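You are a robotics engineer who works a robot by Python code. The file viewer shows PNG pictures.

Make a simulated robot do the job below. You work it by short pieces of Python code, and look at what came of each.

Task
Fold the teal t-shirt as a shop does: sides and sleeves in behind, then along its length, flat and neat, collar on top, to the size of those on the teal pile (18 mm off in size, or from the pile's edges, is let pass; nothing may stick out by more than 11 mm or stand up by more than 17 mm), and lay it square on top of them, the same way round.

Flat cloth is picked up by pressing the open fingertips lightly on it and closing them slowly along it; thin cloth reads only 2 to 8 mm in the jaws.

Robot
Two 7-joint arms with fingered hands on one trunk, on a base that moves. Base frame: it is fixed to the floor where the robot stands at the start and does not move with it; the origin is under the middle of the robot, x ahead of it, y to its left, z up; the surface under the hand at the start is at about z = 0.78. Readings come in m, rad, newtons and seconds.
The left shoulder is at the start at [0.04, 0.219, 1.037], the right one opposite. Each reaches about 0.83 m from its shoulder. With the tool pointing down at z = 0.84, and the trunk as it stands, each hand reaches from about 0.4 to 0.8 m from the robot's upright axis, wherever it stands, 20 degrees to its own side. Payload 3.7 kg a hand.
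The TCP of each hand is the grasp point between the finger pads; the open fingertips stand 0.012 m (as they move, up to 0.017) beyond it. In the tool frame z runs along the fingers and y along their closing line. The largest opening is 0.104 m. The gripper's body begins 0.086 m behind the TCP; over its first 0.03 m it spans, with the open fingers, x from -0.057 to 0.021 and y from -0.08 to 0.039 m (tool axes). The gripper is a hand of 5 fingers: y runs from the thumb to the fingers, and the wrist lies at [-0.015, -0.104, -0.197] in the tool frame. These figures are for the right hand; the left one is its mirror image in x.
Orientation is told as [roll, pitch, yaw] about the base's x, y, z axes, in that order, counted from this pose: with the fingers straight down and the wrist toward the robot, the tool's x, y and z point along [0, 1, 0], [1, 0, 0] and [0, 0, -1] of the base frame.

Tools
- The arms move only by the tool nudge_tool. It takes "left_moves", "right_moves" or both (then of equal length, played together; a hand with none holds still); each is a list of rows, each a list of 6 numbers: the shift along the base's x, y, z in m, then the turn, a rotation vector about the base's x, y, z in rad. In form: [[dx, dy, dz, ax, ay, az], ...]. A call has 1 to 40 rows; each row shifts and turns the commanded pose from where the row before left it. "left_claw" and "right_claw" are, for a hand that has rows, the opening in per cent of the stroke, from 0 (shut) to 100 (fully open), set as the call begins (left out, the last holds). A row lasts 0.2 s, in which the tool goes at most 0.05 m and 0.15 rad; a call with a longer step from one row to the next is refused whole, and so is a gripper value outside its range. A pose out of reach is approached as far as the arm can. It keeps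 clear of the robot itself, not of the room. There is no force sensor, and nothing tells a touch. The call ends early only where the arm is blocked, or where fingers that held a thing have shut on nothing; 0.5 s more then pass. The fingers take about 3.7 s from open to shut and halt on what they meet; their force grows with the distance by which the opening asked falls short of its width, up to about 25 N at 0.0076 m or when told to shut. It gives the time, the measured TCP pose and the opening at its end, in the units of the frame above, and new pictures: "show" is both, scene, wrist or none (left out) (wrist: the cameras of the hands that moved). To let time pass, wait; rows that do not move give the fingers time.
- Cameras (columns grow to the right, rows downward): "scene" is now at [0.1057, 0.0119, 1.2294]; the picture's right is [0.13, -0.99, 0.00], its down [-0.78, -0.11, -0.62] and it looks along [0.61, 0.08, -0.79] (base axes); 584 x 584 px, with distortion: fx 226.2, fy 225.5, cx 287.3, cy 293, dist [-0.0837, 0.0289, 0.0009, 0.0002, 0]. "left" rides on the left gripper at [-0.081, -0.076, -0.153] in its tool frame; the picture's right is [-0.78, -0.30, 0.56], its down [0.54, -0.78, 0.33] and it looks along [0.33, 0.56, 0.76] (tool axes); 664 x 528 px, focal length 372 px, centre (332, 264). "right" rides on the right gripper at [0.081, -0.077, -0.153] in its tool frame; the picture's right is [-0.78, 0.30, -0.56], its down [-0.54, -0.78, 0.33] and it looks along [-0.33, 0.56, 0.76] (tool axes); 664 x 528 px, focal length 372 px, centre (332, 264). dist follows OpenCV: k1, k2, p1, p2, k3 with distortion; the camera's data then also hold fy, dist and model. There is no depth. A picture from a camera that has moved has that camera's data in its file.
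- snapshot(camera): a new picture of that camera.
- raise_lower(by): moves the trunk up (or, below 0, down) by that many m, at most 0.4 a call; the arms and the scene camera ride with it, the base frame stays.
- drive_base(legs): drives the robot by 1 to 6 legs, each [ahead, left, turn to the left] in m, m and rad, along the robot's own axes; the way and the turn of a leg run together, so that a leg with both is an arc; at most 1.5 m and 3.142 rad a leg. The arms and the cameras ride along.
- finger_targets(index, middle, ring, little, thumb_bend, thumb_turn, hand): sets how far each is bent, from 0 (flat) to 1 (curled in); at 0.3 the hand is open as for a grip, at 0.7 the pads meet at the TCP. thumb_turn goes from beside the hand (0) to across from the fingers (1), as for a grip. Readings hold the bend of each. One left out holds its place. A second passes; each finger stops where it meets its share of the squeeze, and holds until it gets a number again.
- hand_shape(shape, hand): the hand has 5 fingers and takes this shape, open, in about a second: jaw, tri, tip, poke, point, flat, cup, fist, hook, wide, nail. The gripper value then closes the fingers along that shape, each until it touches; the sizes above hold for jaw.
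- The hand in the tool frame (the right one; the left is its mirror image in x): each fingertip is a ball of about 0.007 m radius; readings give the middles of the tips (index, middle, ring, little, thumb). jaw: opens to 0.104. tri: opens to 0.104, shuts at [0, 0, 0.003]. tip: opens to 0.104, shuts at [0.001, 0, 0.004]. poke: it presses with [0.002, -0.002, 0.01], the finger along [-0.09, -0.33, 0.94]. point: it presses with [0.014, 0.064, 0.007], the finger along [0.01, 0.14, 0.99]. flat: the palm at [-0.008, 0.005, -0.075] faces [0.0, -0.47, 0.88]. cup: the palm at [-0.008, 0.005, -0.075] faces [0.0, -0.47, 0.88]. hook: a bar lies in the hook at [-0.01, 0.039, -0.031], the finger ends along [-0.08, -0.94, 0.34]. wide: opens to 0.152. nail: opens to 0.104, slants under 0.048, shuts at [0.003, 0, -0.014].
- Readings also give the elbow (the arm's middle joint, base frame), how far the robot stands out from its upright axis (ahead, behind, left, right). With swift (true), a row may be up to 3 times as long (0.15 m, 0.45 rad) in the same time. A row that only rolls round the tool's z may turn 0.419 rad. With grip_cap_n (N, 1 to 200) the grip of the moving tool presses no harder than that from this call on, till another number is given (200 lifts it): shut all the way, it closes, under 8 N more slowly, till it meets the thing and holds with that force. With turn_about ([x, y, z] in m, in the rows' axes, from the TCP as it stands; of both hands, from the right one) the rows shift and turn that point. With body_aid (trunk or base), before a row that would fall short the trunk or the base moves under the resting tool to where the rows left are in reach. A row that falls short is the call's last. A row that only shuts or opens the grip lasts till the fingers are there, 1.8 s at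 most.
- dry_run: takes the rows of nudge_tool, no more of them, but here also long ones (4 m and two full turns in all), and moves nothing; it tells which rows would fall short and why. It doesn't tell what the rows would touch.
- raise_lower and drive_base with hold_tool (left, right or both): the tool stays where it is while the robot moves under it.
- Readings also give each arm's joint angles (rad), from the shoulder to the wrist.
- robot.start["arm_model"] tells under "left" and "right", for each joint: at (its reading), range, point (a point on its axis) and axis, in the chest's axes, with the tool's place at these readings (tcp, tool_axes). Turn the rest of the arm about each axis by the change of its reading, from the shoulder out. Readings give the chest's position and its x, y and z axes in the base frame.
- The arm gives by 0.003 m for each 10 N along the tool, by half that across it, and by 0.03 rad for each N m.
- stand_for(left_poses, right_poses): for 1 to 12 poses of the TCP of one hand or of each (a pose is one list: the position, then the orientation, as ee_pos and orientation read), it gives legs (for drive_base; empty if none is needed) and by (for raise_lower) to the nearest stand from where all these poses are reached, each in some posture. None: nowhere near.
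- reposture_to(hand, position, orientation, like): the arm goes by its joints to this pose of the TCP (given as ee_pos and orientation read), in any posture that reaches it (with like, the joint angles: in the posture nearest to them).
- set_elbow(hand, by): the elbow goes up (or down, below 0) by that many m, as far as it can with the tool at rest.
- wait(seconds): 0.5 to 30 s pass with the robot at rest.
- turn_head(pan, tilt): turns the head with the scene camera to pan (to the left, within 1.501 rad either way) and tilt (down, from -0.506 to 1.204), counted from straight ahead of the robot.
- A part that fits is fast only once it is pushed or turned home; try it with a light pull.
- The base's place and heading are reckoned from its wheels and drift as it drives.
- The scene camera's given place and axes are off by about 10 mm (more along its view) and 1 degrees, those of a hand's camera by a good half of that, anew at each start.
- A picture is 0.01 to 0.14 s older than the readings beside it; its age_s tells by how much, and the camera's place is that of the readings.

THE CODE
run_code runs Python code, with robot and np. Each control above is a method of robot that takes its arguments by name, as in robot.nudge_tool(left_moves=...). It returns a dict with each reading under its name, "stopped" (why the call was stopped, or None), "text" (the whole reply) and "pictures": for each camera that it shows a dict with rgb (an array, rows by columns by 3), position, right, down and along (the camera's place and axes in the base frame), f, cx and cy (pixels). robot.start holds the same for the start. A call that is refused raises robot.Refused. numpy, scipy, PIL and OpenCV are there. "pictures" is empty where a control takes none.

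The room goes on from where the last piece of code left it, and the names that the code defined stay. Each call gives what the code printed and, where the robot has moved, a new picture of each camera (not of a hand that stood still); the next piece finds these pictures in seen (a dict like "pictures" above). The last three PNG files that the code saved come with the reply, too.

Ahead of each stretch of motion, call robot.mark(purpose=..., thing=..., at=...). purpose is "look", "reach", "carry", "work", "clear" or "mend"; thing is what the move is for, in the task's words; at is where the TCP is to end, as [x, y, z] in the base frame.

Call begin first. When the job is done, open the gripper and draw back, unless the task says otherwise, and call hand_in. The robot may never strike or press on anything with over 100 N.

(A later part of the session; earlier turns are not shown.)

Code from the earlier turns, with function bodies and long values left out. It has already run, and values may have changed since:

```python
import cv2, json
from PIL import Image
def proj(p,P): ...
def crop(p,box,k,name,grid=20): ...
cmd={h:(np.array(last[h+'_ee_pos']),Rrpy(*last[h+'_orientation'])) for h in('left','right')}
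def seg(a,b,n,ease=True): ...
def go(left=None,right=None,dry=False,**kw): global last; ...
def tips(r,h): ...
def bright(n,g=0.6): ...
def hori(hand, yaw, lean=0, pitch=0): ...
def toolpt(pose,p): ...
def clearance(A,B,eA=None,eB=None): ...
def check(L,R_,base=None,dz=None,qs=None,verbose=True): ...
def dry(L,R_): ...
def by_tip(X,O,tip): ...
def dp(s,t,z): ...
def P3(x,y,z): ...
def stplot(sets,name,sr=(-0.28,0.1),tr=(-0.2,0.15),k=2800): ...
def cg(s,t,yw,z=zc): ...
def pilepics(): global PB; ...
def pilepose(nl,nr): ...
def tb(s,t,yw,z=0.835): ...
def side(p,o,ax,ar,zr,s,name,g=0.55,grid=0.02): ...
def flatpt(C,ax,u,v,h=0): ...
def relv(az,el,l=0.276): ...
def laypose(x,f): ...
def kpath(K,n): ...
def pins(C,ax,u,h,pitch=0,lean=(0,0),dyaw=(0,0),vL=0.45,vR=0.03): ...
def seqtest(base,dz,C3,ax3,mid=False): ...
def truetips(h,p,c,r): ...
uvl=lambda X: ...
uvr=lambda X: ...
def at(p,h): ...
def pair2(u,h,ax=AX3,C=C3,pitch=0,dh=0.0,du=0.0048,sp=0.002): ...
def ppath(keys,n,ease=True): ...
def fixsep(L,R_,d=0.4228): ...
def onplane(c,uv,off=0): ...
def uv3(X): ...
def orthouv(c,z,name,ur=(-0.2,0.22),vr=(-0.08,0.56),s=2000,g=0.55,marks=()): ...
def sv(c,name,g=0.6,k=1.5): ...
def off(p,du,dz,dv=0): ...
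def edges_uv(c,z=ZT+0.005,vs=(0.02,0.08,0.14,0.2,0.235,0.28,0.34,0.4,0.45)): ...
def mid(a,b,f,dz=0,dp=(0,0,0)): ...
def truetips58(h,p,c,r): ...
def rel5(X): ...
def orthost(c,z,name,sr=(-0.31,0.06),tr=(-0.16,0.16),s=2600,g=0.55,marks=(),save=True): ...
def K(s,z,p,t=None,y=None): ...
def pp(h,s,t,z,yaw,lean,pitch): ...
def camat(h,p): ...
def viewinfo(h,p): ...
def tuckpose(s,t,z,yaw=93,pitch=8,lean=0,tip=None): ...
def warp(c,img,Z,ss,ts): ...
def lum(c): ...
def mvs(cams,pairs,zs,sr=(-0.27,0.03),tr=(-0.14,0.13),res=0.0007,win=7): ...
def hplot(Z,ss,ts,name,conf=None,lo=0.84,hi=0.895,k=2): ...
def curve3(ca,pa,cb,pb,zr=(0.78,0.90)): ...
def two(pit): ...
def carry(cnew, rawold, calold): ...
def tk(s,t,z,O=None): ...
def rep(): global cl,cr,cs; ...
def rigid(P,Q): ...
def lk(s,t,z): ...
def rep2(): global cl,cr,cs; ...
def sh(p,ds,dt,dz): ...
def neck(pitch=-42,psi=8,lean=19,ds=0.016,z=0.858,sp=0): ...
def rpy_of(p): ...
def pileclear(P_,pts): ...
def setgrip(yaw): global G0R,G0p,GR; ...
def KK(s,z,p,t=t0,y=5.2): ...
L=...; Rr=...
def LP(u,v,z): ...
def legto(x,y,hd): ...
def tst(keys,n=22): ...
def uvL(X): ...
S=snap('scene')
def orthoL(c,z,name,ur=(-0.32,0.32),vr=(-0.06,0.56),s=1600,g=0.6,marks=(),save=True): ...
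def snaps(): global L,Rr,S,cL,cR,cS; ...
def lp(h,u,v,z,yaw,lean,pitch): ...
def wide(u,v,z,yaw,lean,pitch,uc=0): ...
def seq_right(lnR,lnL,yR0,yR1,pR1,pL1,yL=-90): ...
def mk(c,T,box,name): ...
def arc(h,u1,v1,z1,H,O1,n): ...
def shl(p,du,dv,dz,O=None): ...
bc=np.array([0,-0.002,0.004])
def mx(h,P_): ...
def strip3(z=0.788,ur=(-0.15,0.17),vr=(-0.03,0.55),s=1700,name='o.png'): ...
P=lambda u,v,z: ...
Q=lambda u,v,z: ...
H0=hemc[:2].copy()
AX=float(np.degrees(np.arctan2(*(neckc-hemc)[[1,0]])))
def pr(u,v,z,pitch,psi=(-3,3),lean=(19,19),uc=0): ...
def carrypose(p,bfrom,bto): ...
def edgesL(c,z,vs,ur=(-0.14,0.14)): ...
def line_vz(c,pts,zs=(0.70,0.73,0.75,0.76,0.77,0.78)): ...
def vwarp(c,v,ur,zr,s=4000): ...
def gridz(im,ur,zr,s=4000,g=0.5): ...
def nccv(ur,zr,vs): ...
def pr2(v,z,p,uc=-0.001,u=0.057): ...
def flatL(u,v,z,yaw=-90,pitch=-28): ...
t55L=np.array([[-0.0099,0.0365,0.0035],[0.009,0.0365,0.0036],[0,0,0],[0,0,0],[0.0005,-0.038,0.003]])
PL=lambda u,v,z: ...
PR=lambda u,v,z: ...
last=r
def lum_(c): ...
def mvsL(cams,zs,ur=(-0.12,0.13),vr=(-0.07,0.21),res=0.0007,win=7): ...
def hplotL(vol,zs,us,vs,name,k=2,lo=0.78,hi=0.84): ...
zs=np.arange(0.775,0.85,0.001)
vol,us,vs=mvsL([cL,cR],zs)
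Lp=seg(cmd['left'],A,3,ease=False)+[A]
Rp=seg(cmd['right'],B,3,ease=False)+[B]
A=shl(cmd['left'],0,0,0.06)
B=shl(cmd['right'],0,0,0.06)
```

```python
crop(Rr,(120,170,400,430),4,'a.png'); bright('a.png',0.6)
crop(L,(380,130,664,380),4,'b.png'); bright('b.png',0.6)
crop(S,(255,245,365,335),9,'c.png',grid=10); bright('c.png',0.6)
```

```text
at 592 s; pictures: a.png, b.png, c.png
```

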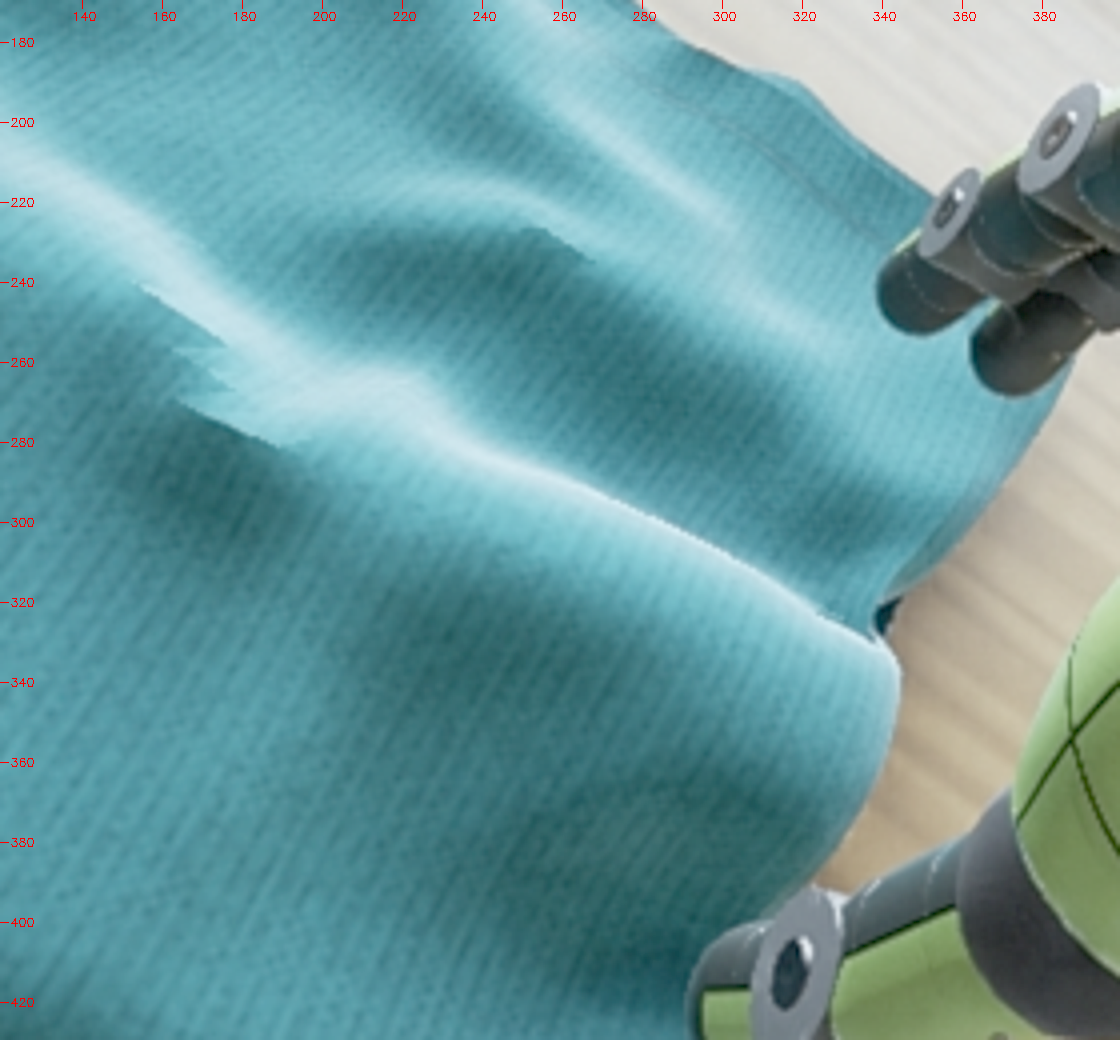

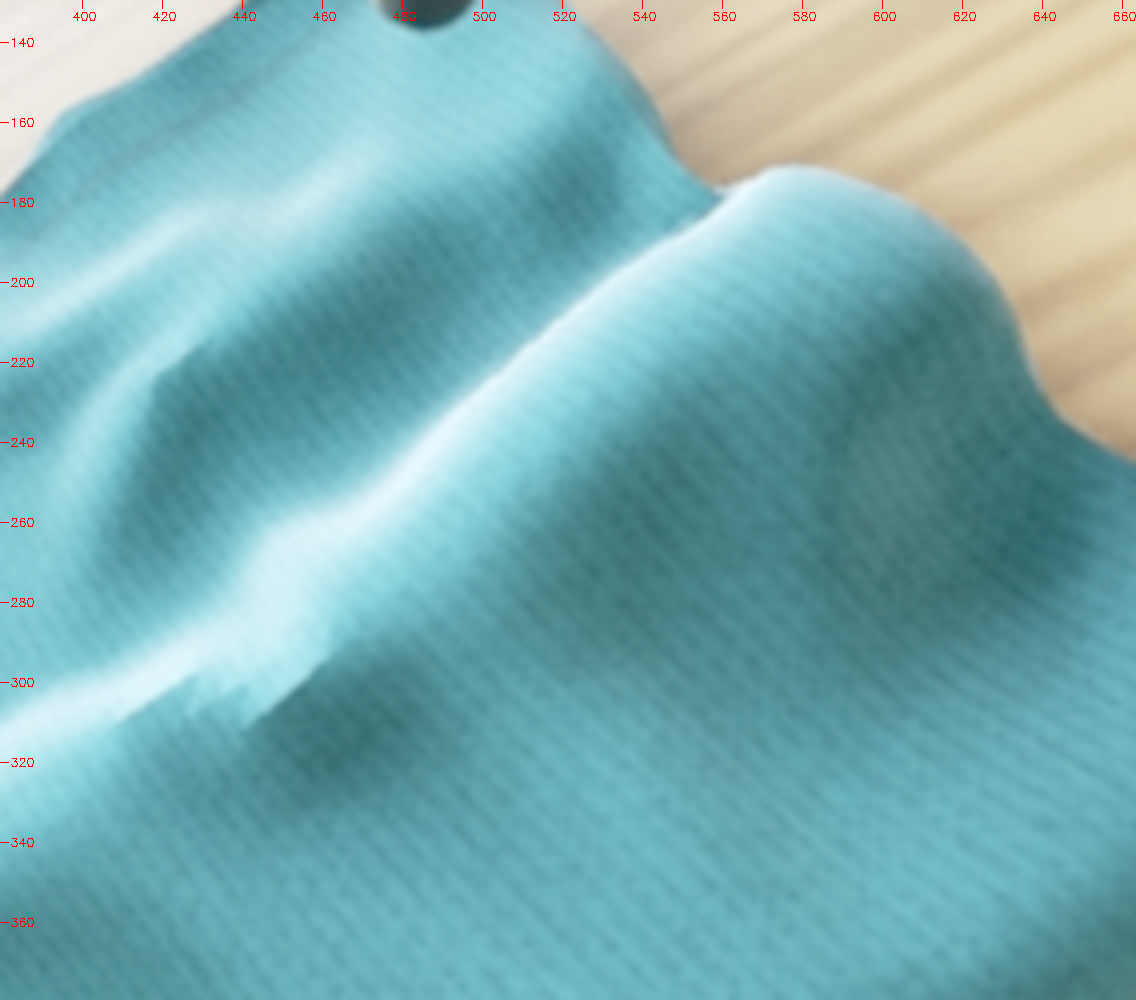

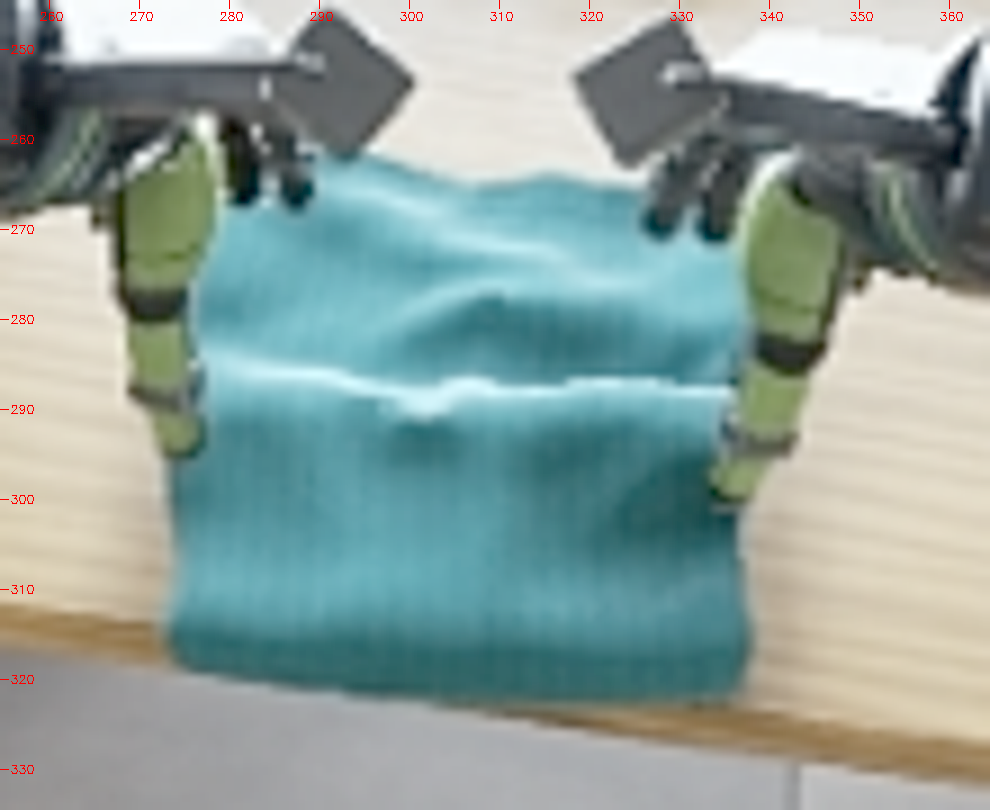

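```python
tl={h:np.array(last[h+'_fingertips']) for h in cmd}
fm={h:(tl[h][0]+tl[h][1])/2 for h in cmd}
print(fm)
def fpose(h,u,v,z,psi,lean,pitch): return by_tip(LP(u,v,z),hori(h,AX+psi,lean,pitch),fm[h])
def fp2(vl,vr,zl,zr,p=2): return (fpose('left',0.064,vl,zl,-5,13,p),fpose('right',-0.059,vr,zr,5,13,p))
k0=(cmd['left'],cmd['right'])
k1=fp2(0.0,0.010,0.835,0.84); k2=fp2(-0.006,0.004,0.7945,0.7985); k3=fp2(-0.025,-0.027,0.7945,0.7985)
La,Ra=ppath([k0,k1,k2],10)
Lb,Rb_=ppath([k2,k3],8)
print(mx('left',La+Lb),mx('right',Ra+Rb_))
check(La+Lb,Ra+Rb_)
print(dry(La+Lb,Ra+Rb_))
for h,p in zip(('left','right'),k2): print(h,[np.round(uvL(toolpt(p,t)),3).tolist()+[round(float(toolpt(p,t)[2]),4)] for t in tl[h][[0,1,4]]])
print([int(1000*x) for x in (clearance(cmd['left'],cmd['right'],np.array(last['left_elbow']),np.array(last['right_elbow'])),)])
```

```text
{'left': array([0.0006, 0.0491, 0.0039]), 'right': array([0.00025, 0.0483 , 0.0038 ])}
(0.0164, 0.019) (0.015, 0.019)
[(0, 0, 22), (0, 0, 20), (0, 0, 19), (0, 0, 18), (0, 0, 17), (0, 0, 16), (0, 0, 16), (0, 0, 16), (0, 0, 16), (0, 0, 16), (0, 0, 16), (0, 0, 16), (0, 0, 16), (0, 0, 15), (0, 0, 15), (0, 0, 15), (0, 0, 15), (0, 0, 15)]
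every row is in reach
left [[0.056, -0.006, 0.7964], [0.072, -0.006, 0.7926], [0.072, -0.104, 0.7988]]
right [[-0.05, 0.003, 0.8001], [-0.068, 0.005, 0.7969], [-0.068, -0.094, 0.8023]]
[23]
at 592 s; pictures: scene
```

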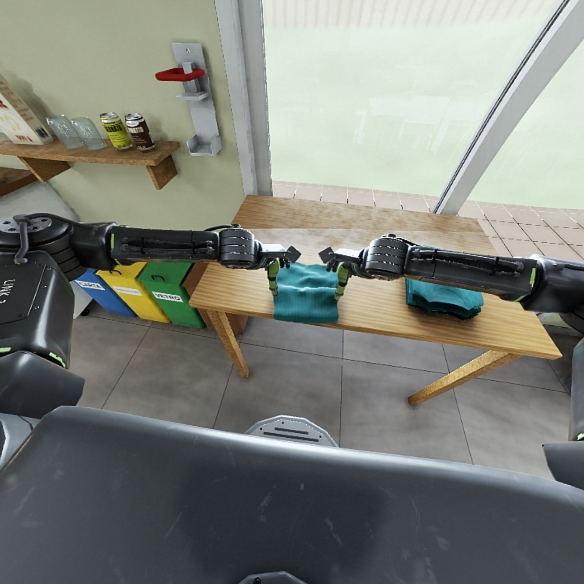

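```python
robot.mark(purpose='reach',thing='teal t-shirt',at=((k2[0][0]+k2[1][0])/2).tolist())
r=go(La,Ra)
snaps(); strip3(z=0.795,ur=(-0.15,0.15),vr=(-0.10,0.24),s=1800,name='a.png')
robot.mark(purpose='work',thing='teal t-shirt',at=((k3[0][0]+k3[1][0])/2).tolist())
r=go(Lb,Rb_)
snaps(); strip3(z=0.795,ur=(-0.15,0.15),vr=(-0.10,0.24),s=1800,name='o.png')
for h in cmd: print(h, [np.round(uvL(t),3).tolist()+[round(float(t[2]),3)] for t in tips(last,h)[[0,1,4]]])
```

```text
t 594.3 stopped None
left [0.2629 0.086  0.8023] err mm [-1.8 -0.3  2.2] rot [ 0.003 -0.005 -0.002] gap 0.0852 bend [0.37, 0.38, 0.95, 0.96, 0.37, 0.99]
right [ 0.2991 -0.0423  0.8068] err mm [-1.8 -0.3  3. ] rot [-0.002 -0.     0.004] gap 0.0844 bend [0.38, 0.38, 0.95, 0.96, 0.37, 0.99]
t 596.6 stopped None
left [0.2442 0.0826 0.8024] err mm [-1.8 -0.   2.3] rot [ 0.003 -0.005 -0.002] gap 0.086 bend [0.37, 0.37, 0.95, 0.96, 0.37, 0.98]
right [ 0.2688 -0.0489  0.8068] err mm [-1.7 -1.   3. ] rot [-0.002 -0.     0.004] gap 0.084 bend [0.38, 0.38, 0.95, 0.96, 0.37, 0.98]
left [[0.056, -0.027, 0.799], [0.071, -0.025, 0.795], [0.073, -0.125, 0.801]]
right [[-0.051, -0.029, 0.803], [-0.069, -0.029, 0.8], [-0.069, -0.127, 0.805]]
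at 597 s; pictures: scene, right, left, a.png, o.png
```

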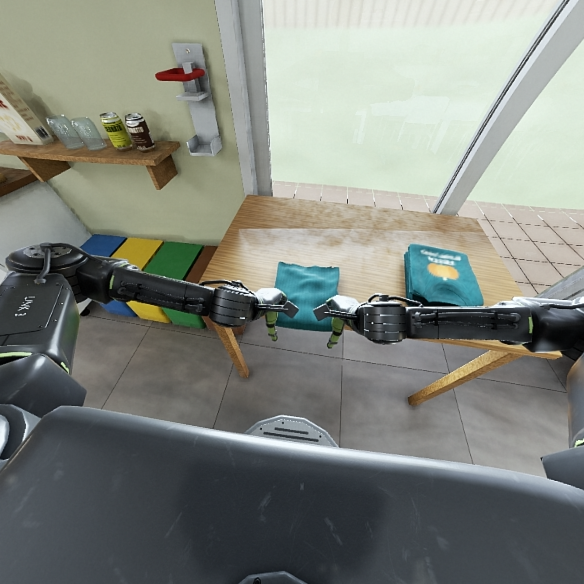

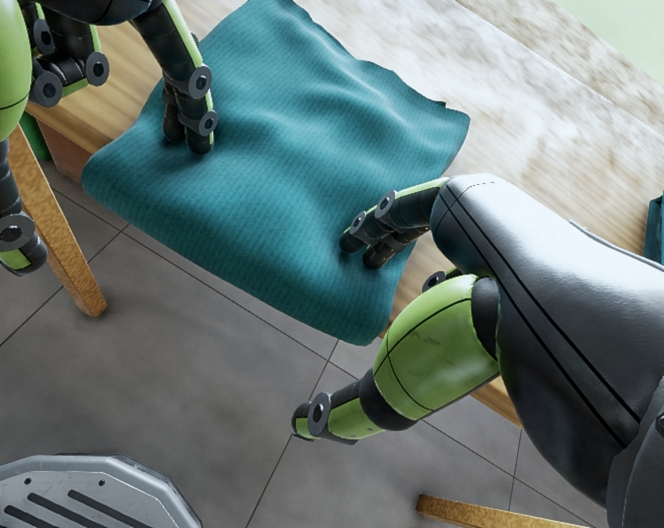

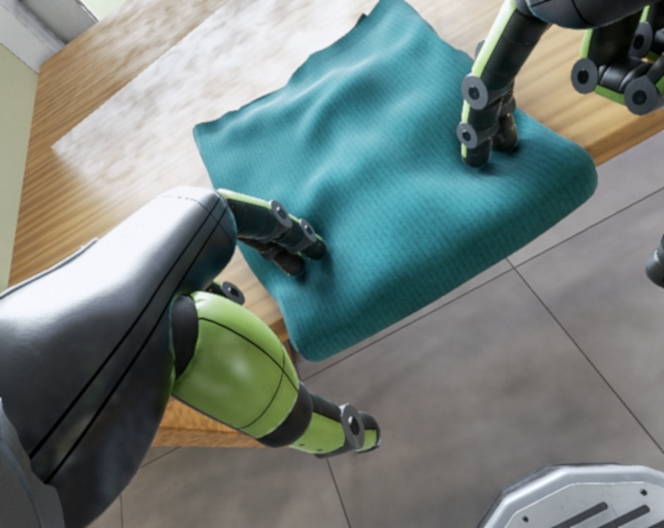

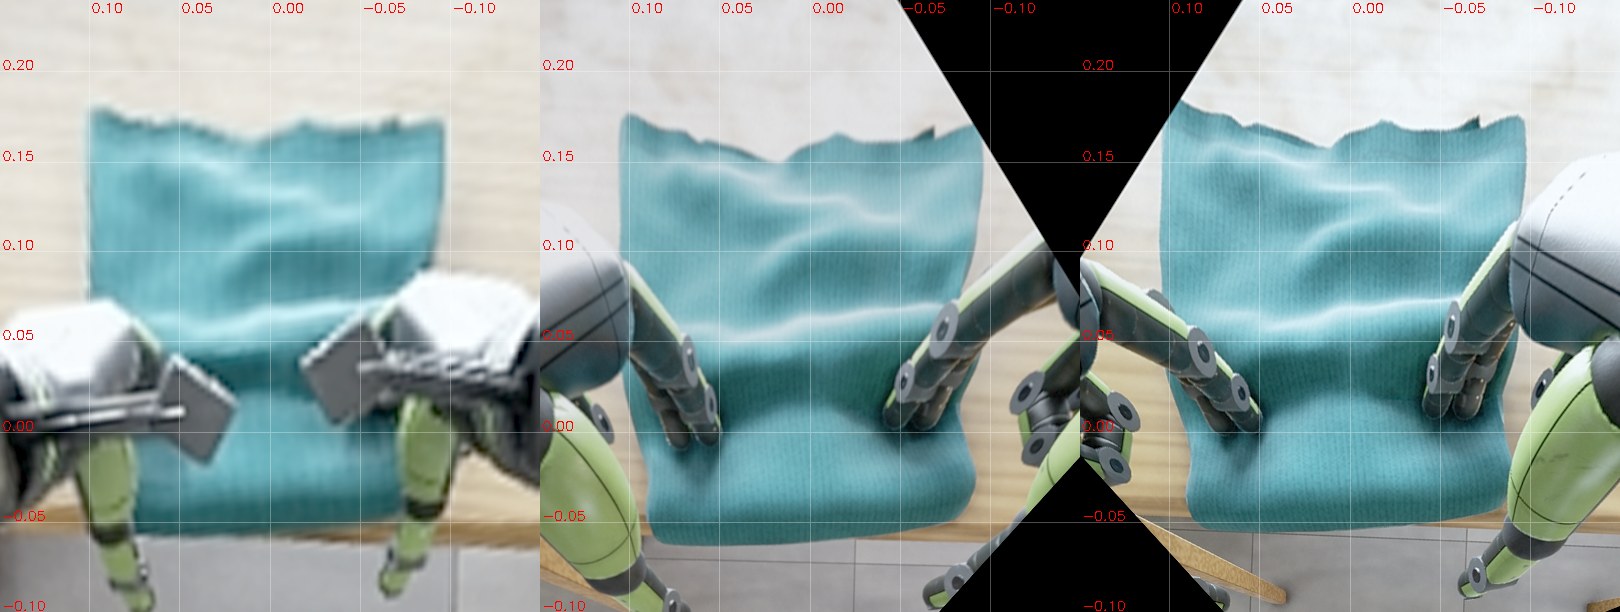

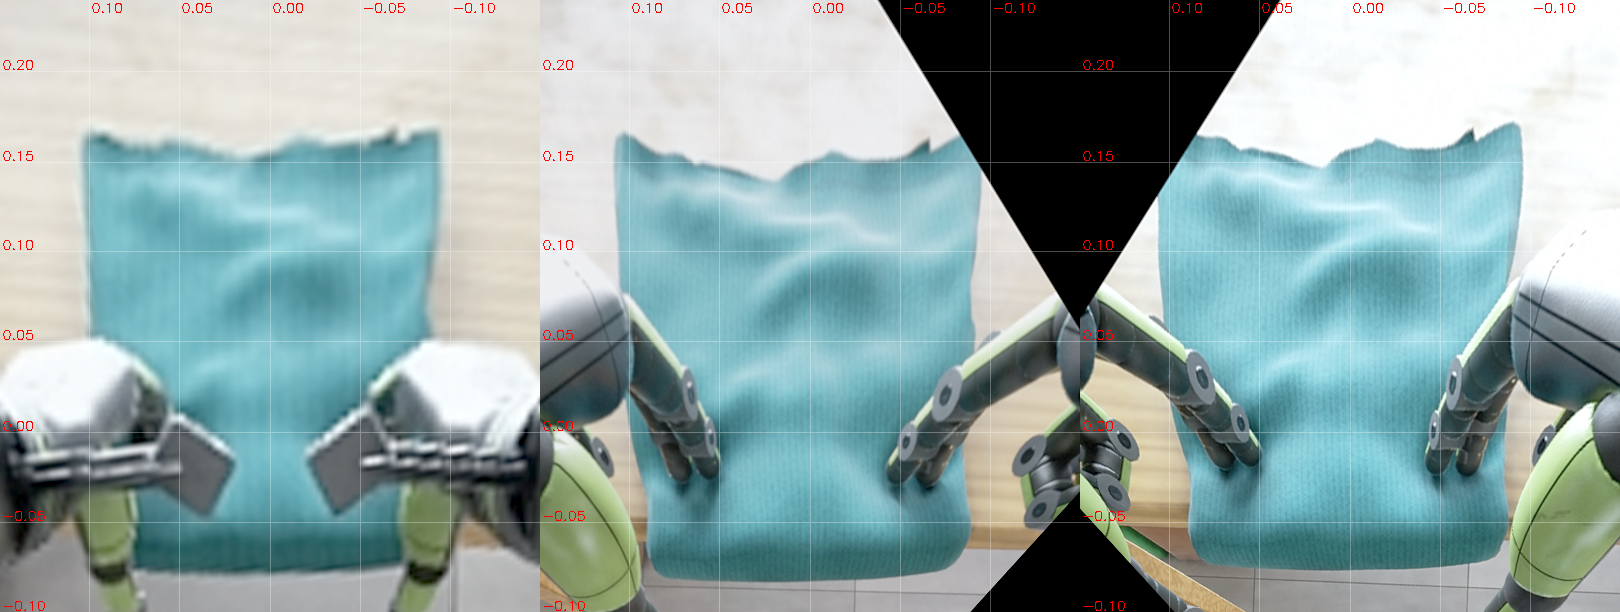

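```python
k0=(cmd['left'],cmd['right'])
ka=(shl(k0[0],0,0.0,0.014),shl(k0[1],0,0.0,0.012))
keys=[k0,ka,pr2(-0.085,0.835,-20,uc=0.002),pr2(-0.112,0.812,-48,uc=0.002),pr2(-0.113,0.776,-64,uc=0.002)]
La,Ra=ppath(keys,20)
print(mx('left',La),mx('right',Ra))
check(La,Ra)
print(dry(La,Ra))
for p in La[::2]: print([ (np.round(uvL(toolpt(p,t))[1],3),round(float(toolpt(p,t)[2]),3)) for t in t55L[[1,4]]])
```

```text
(0.0087, 0.131) (0.0086, 0.13)
[(0, 0, 15), (0, 0, 15), (0, 0, 15), (0, 0, 16), (0, 0, 18), (0, 0, 22), (0, 0, 25), (0, 0, 27), (0, 0, 28), (0, 0, 29), (0, 0, 29), (0, 0, 30), (0, 0, 30), (0, 0, 30), (0, 0, 31), (0, 0, 31), (0, 0, 31), (0, 0, 31), (0, 0, 31), (0, 0, 31)]
every row is in reach
[(np.float64(-0.037), 0.797), (np.float64(-0.112), 0.802)]
[(np.float64(-0.037), 0.805), (np.float64(-0.112), 0.81)]
[(np.float64(-0.038), 0.819), (np.float64(-0.113), 0.819)]
[(np.float64(-0.045), 0.838), (np.float64(-0.118), 0.821)]
[(np.float64(-0.056), 0.844), (np.float64(-0.124), 0.812)]
[(np.float64(-0.073), 0.841), (np.float64(-0.133), 0.796)]
[(np.float64(-0.083), 0.834), (np.float64(-0.135), 0.781)]
[(np.float64(-0.086), 0.827), (np.float64(-0.132), 0.767)]
[(np.float64(-0.089), 0.818), (np.float64(-0.129), 0.755)]
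[(np.float64(-0.091), 0.809), (np.float64(-0.128), 0.744)]
at 597 s; pictures: scene
```

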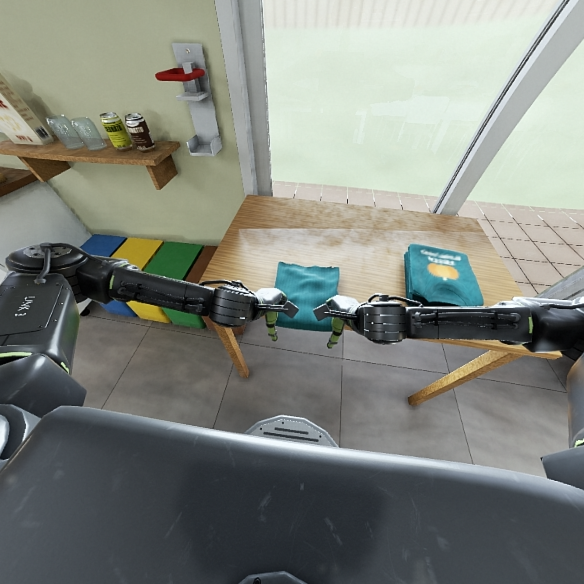

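```python
robot.mark(purpose='reach',thing='teal t-shirt',at=((keys[-1][0][0]+keys[-1][1][0])/2).tolist())
r=go(La,Ra)
snaps()
ur=(-0.13,0.13); zr=(0.73,0.85)
ims=[gridz(vwarp(c,-0.07,ur,zr),ur,zr) for c in (cL,cR)]
Image.fromarray(np.vstack(ims)).save('a.png')
strip3(z=0.795,ur=(-0.15,0.15),vr=(-0.12,0.22),s=1800,name='o.png')
print([ (np.round(uvL(c['position']),3),round(float(c['position'][2]),3)) for c in (cL,cR)])
```

```text
t 601.2 stopped None
left [0.2067 0.0648 0.7777] err mm [-2.6 -0.9  1.7] rot [ 0.002  0.    -0.002] gap 0.0848 bend [0.37, 0.38, 0.95, 0.96, 0.37, 0.98]
right [ 0.2291 -0.0468  0.7787] err mm [-2.2 -0.6  2.7] rot [ 0.002 -0.001 -0.   ] gap 0.0848 bend [0.38, 0.38, 0.95, 0.96, 0.37, 0.98]
[(array([ 0.036, -0.304]), 0.786), (array([-0.029, -0.3  ]), 0.786)]
at 601 s; pictures: scene, right, left, a.png, o.png
```

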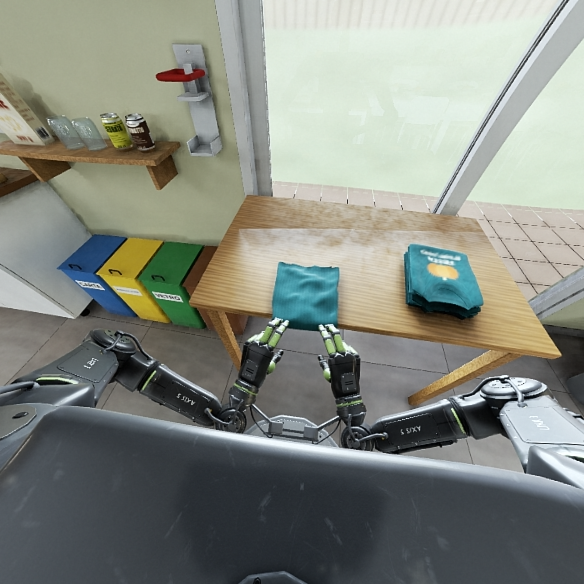

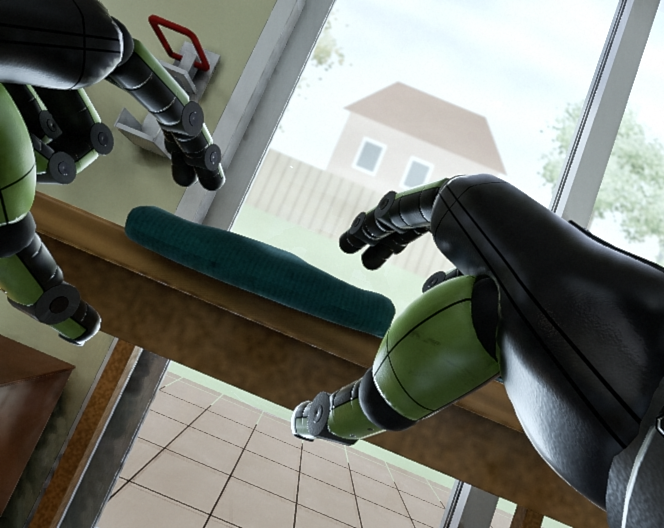

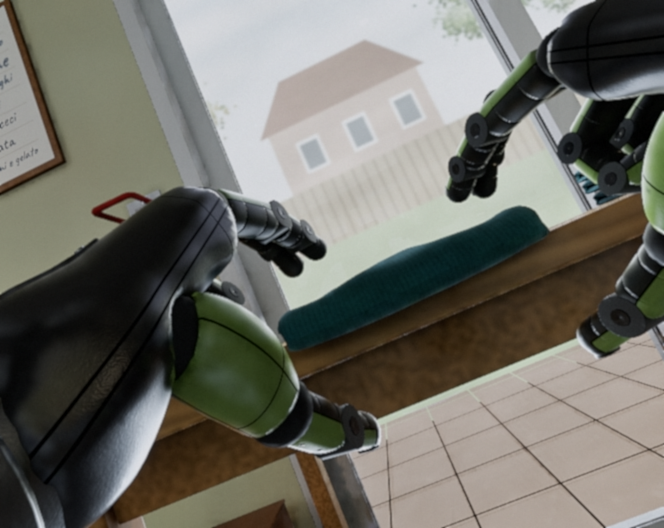

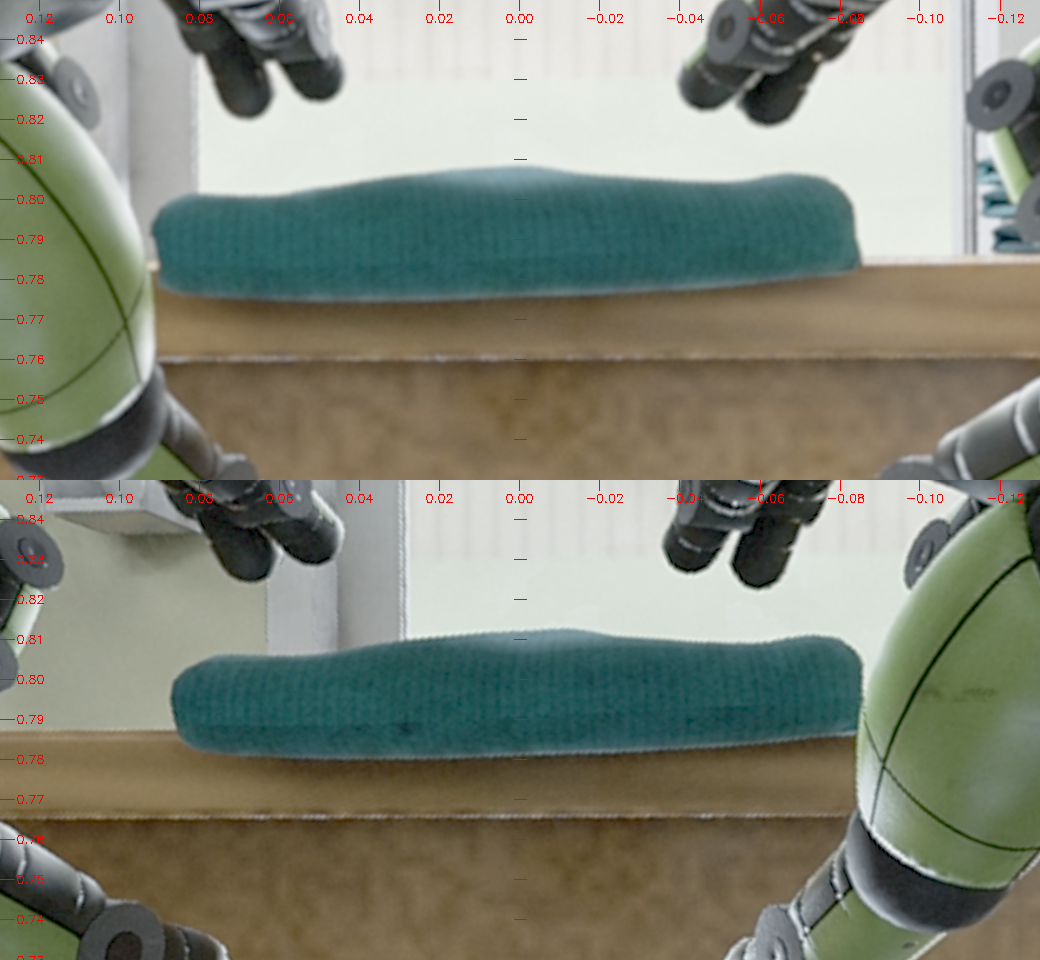

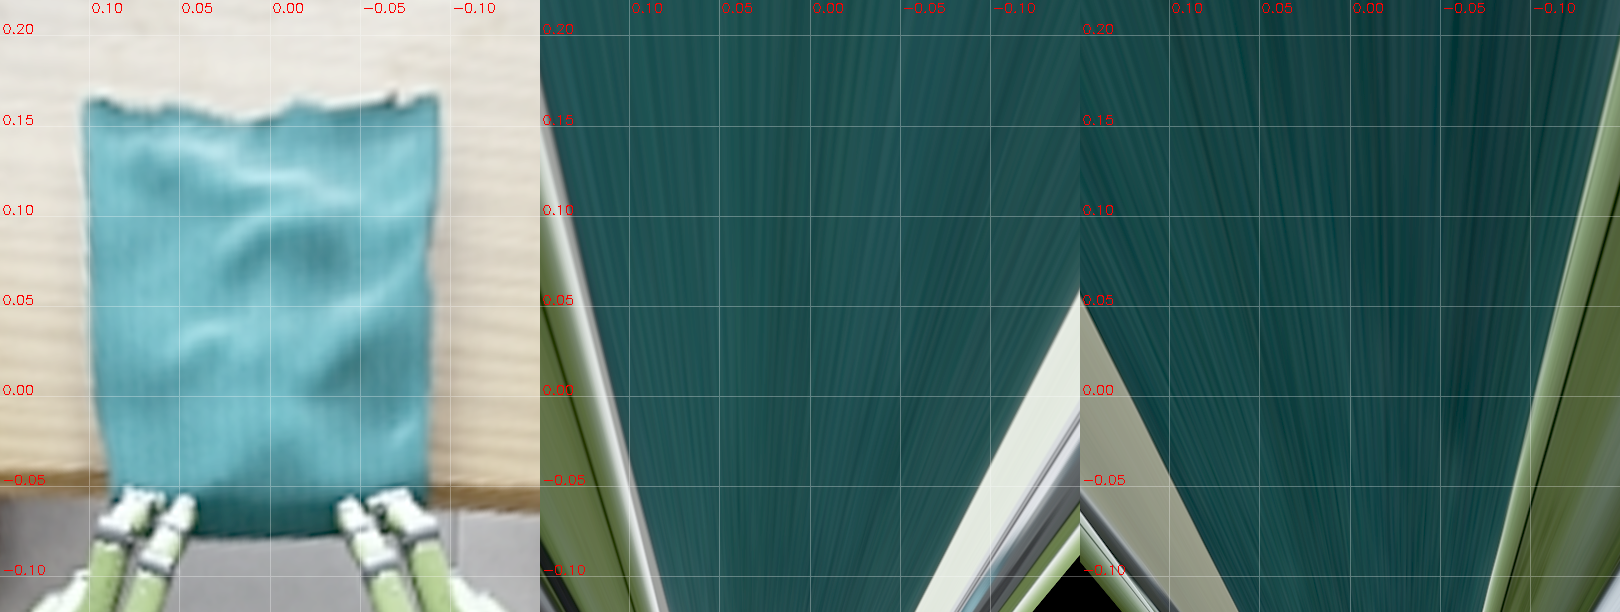

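```python
T={h:tips(last,h) for h in cmd}
for h in cmd: print(h,[np.round(uvL(t),4).tolist()+[round(float(t[2]),4)] for t in T[h][[0,1,4]]])
box=(255,300,355,375); k=11
crop(S,box,k,'c.png',grid=10); bright('c.png',0.6)
im=np.array(Image.open('c.png'))
def mk(X,col):
    q=proj(cS,np.array(X)); cv2.drawMarker(im,(int((q[0]-box[0]+.5)*k),int((q[1]-box[1]+.5)*k)),col,cv2.MARKER_CROSS,12,1)
for h in cmd:
    for t in T[h][[0,1,4]]: mk(t,(255,0,255))
for u in (0.11,0.09,0.03,0,-0.03,-0.09,-0.11):
    mk(LP(u,-0.04,0.78),(255,0,0)); mk(LP(u,-0.078,0.785),(255,255,0))
Image.fromarray(im).save('c.png')
print(uvL(cS['position']),cS['position'][2])
```

```text
left [[0.049, -0.0934, 0.8215], [0.065, -0.0898, 0.8196], [0.0585, -0.1349, 0.7316]]
right [[-0.0445, -0.0938, 0.822], [-0.0613, -0.0882, 0.8183], [-0.055, -0.1344, 0.7321]]
[ 0.0092347  -0.37420133] 1.3176253187595792
at 601 s; pictures: c.png
```

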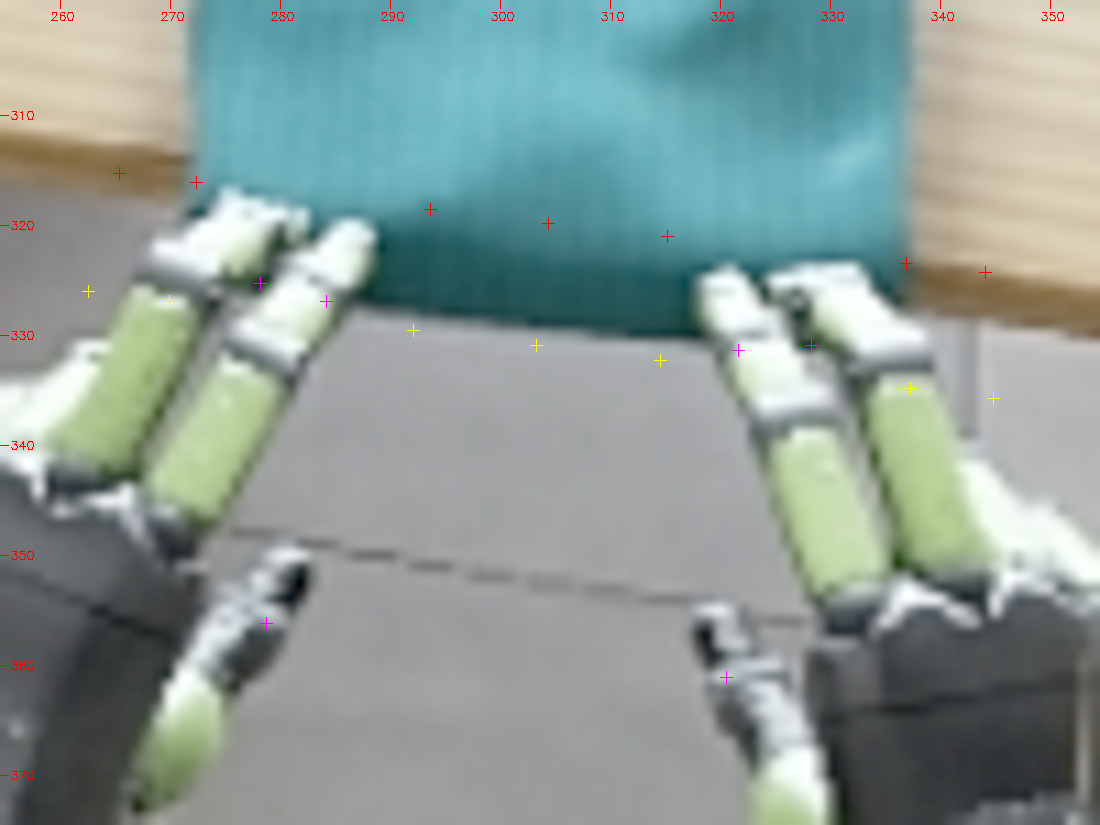

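```python
def clampP(v,zl,zr,p,u=0.056,uc=0.003):
    return (by_tip(LP(uc+u,v,zl),hori('left',AX-2,18.5,p),bc),by_tip(LP(uc-u,v-0.001,zr),hori('right',AX+2,18.5,p),bc))
k0=(cmd['left'],cmd['right'])
for p in (-70,-76,-82):
    kc=clampP(-0.060,0.7875,0.790,p); km=clampP(-0.088,0.785,0.787,(p-64)/2-2)
    La,Ra=ppath([k0,km,kc],9)
    print(p,mx('left',La),mx('right',Ra)); check(La,Ra); print(dry(La,Ra))
```

```text
-70 (0.007, 0.024) (0.007, 0.024)
[(0, 0, 31), (0, 0, 31), (0, 0, 31), (0, 0, 31), (0, 0, 32), (0, 0, 32), (0, 0, 32), (0, 0, 32), (0, 0, 31)]
every row is in reach
-76 (0.007, 0.037) (0.007, 0.037)
[(0, 0, 31), (0, 0, 31), (0, 0, 31), (0, 0, 31), (0, 0, 31), (0, 0, 31), (0, 0, 31), (0, 0, 31), (0, 0, 31)]
every row is in reach
-82 (0.0069, 0.05) (0.0069, 0.05)
[(0, 0, 31), (0, 0, 31), (0, 0, 31), (0, 0, 31), (0, 0, 31), (0, 0, 31), (0, 0, 31), (0, 0, 31), (0, 0, 31)]
every row is in reach
at 601 s; pictures: scene
```

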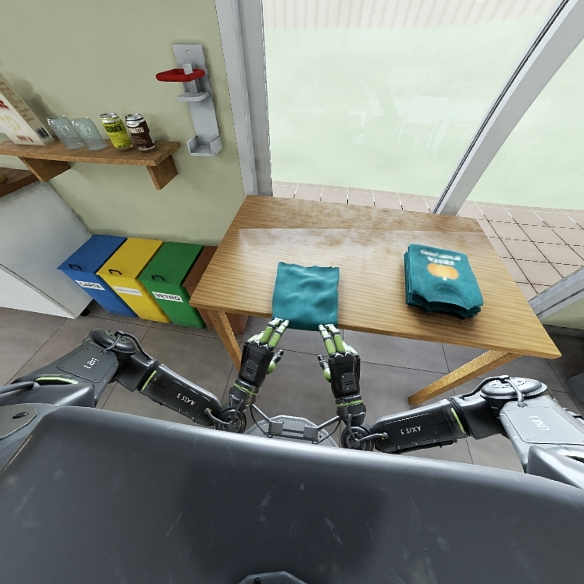

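```python
kc=clampP(-0.060,0.7875,0.790,-78); km=clampP(-0.088,0.785,0.787,-73)
La,Ra=ppath([k0,km,kc],8)
robot.mark(purpose='reach',thing='teal t-shirt',at=((kc[0][0]+kc[1][0])/2).tolist())
r=go(La,Ra,left_claw=46,right_claw=46)
snaps()
ims=[gridz(vwarp(c,-0.06,ur,zr),ur,zr) for c in (cL,cR)]
Image.fromarray(np.vstack(ims)).save('a.png')
crop(S,box,k,'c.png',grid=10); bright('c.png',0.6)
for h in cmd: print(h,[np.round(uvL(t),4).tolist()+[round(float(t[2]),4)] for t in tips(last,h)[[0,1,4]]])
```

```text
t 603.0 stopped None
left [0.2557 0.0762 0.7922] err mm [-2.2 -0.4  2. ] rot [0.003 0.001 0.001] gap 0.0476 bend [0.51, 0.52, 0.95, 0.96, 0.53, 1.0]
right [ 0.2772 -0.0367  0.7959] err mm [-1.8 -0.5  3.2] rot [ 0.003 -0.001  0.001] gap 0.0464 bend [0.52, 0.52, 0.95, 0.96, 0.52, 1.0]
left [[0.0515, -0.0574, 0.8218], [0.0668, -0.0521, 0.8207], [0.0597, -0.0696, 0.7599]]
right [[-0.0442, -0.0594, 0.8262], [-0.0611, -0.053, 0.8251], [-0.0535, -0.0703, 0.7633]]
at 603 s; pictures: scene, right, left, a.png, c.png
```

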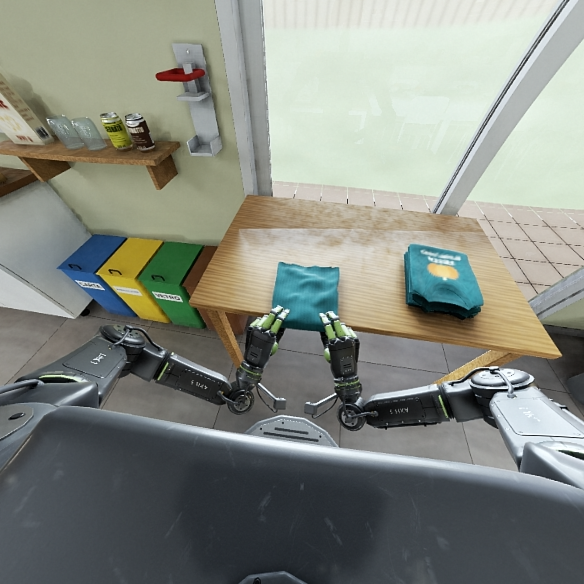

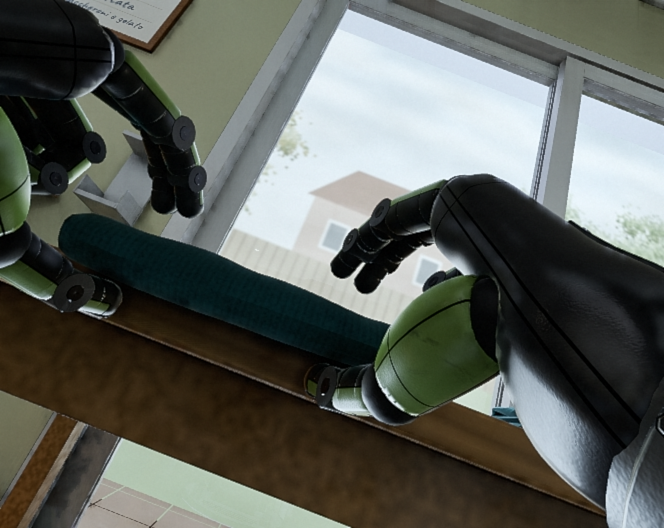

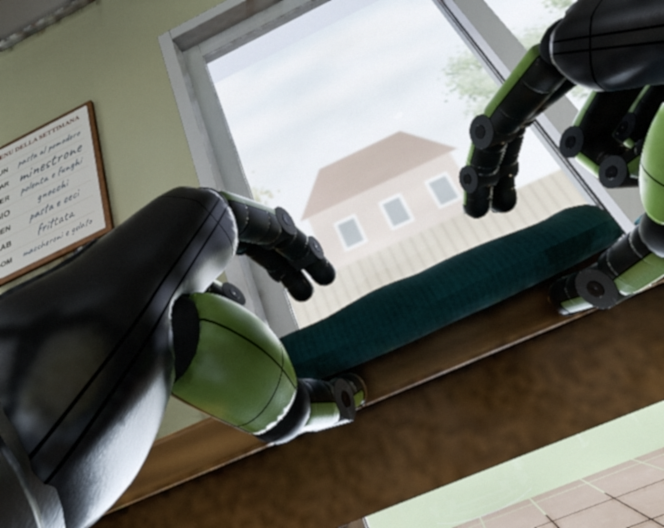

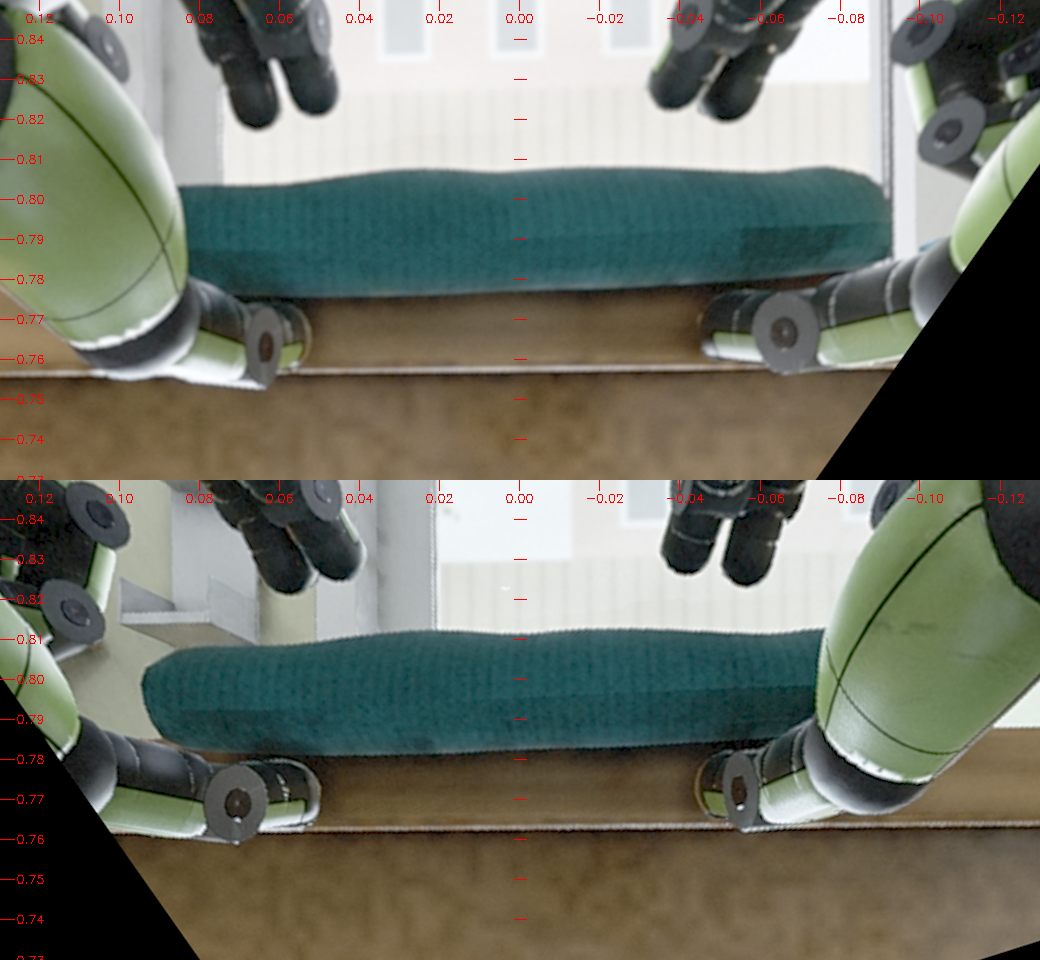

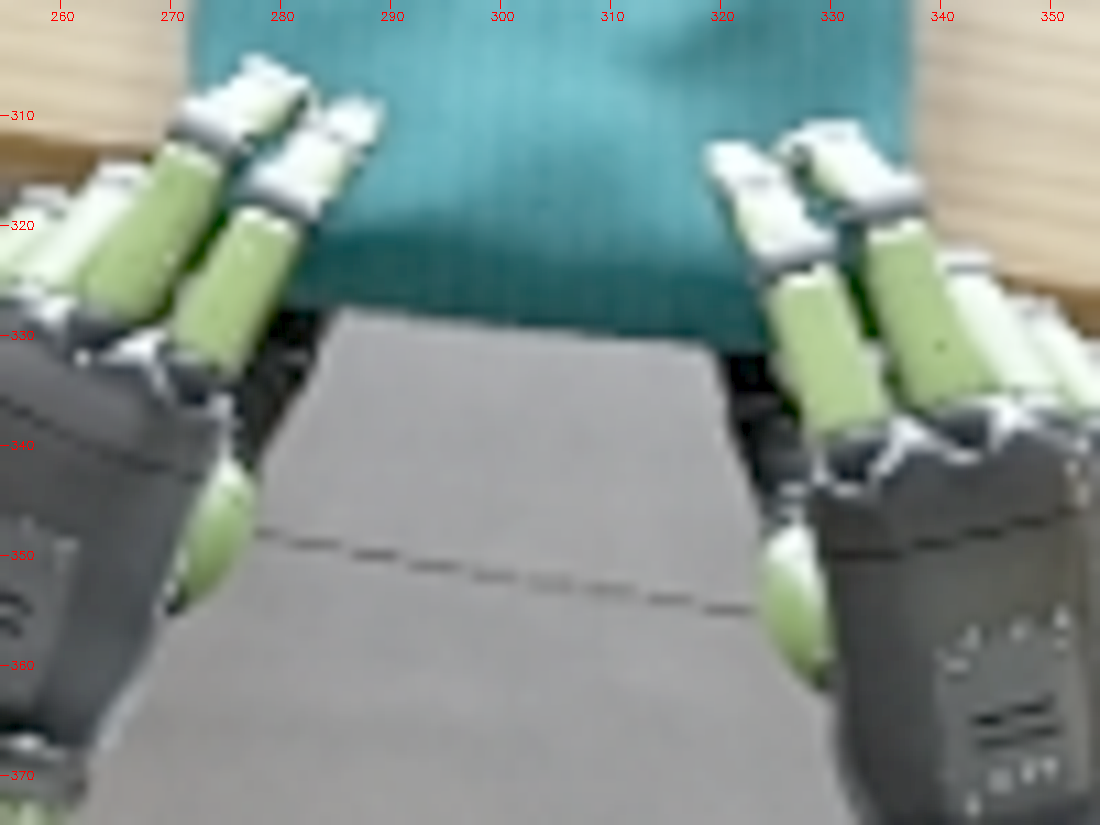

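```python
robot.mark(purpose='reach',thing='teal t-shirt',at=((kc[0][0]+kc[1][0])/2).tolist())
A=shl(cmd['left'],0,0,-0.001); B=shl(cmd['right'],0,0,-0.001)
r=go(seg(cmd['left'],A,10),seg(cmd['right'],B,10),left_claw=0,right_claw=0)
snaps()
ims=[gridz(vwarp(c,-0.06,ur,zr),ur,zr) for c in (cL,cR)]
Image.fromarray(np.vstack(ims)).save('a.png')
crop(S,(255,255,355,355),10,'c.png',grid=10); bright('c.png',0.6)
for h in cmd: print(h,[np.round(uvL(t),4).tolist()+[round(float(t[2]),4)] for t in tips(last,h)[[0,1,4]]])
```

```text
t 607.6 stopped None
left [0.2559 0.0767 0.7918] err mm [-2.   0.1  2.6] rot [0.003 0.001 0.003] gap 0.0 bend [0.69, 0.7, 1.0, 1.0, 0.68, 1.0]
right [ 0.2773 -0.0365  0.7951] err mm [-1.7 -0.3  3.4] rot [0.002 0.001 0.001] gap 0.0 bend [0.69, 0.68, 1.0, 1.0, 0.7, 1.0]
left [[0.0489, -0.0621, 0.797], [0.0673, -0.0557, 0.7951], [0.0596, -0.0639, 0.7781]]
right [[-0.0435, -0.0647, 0.8002], [-0.0612, -0.0564, 0.8017], [-0.0553, -0.0642, 0.7834]]
at 608 s; pictures: scene, right, left, a.png, c.png
```

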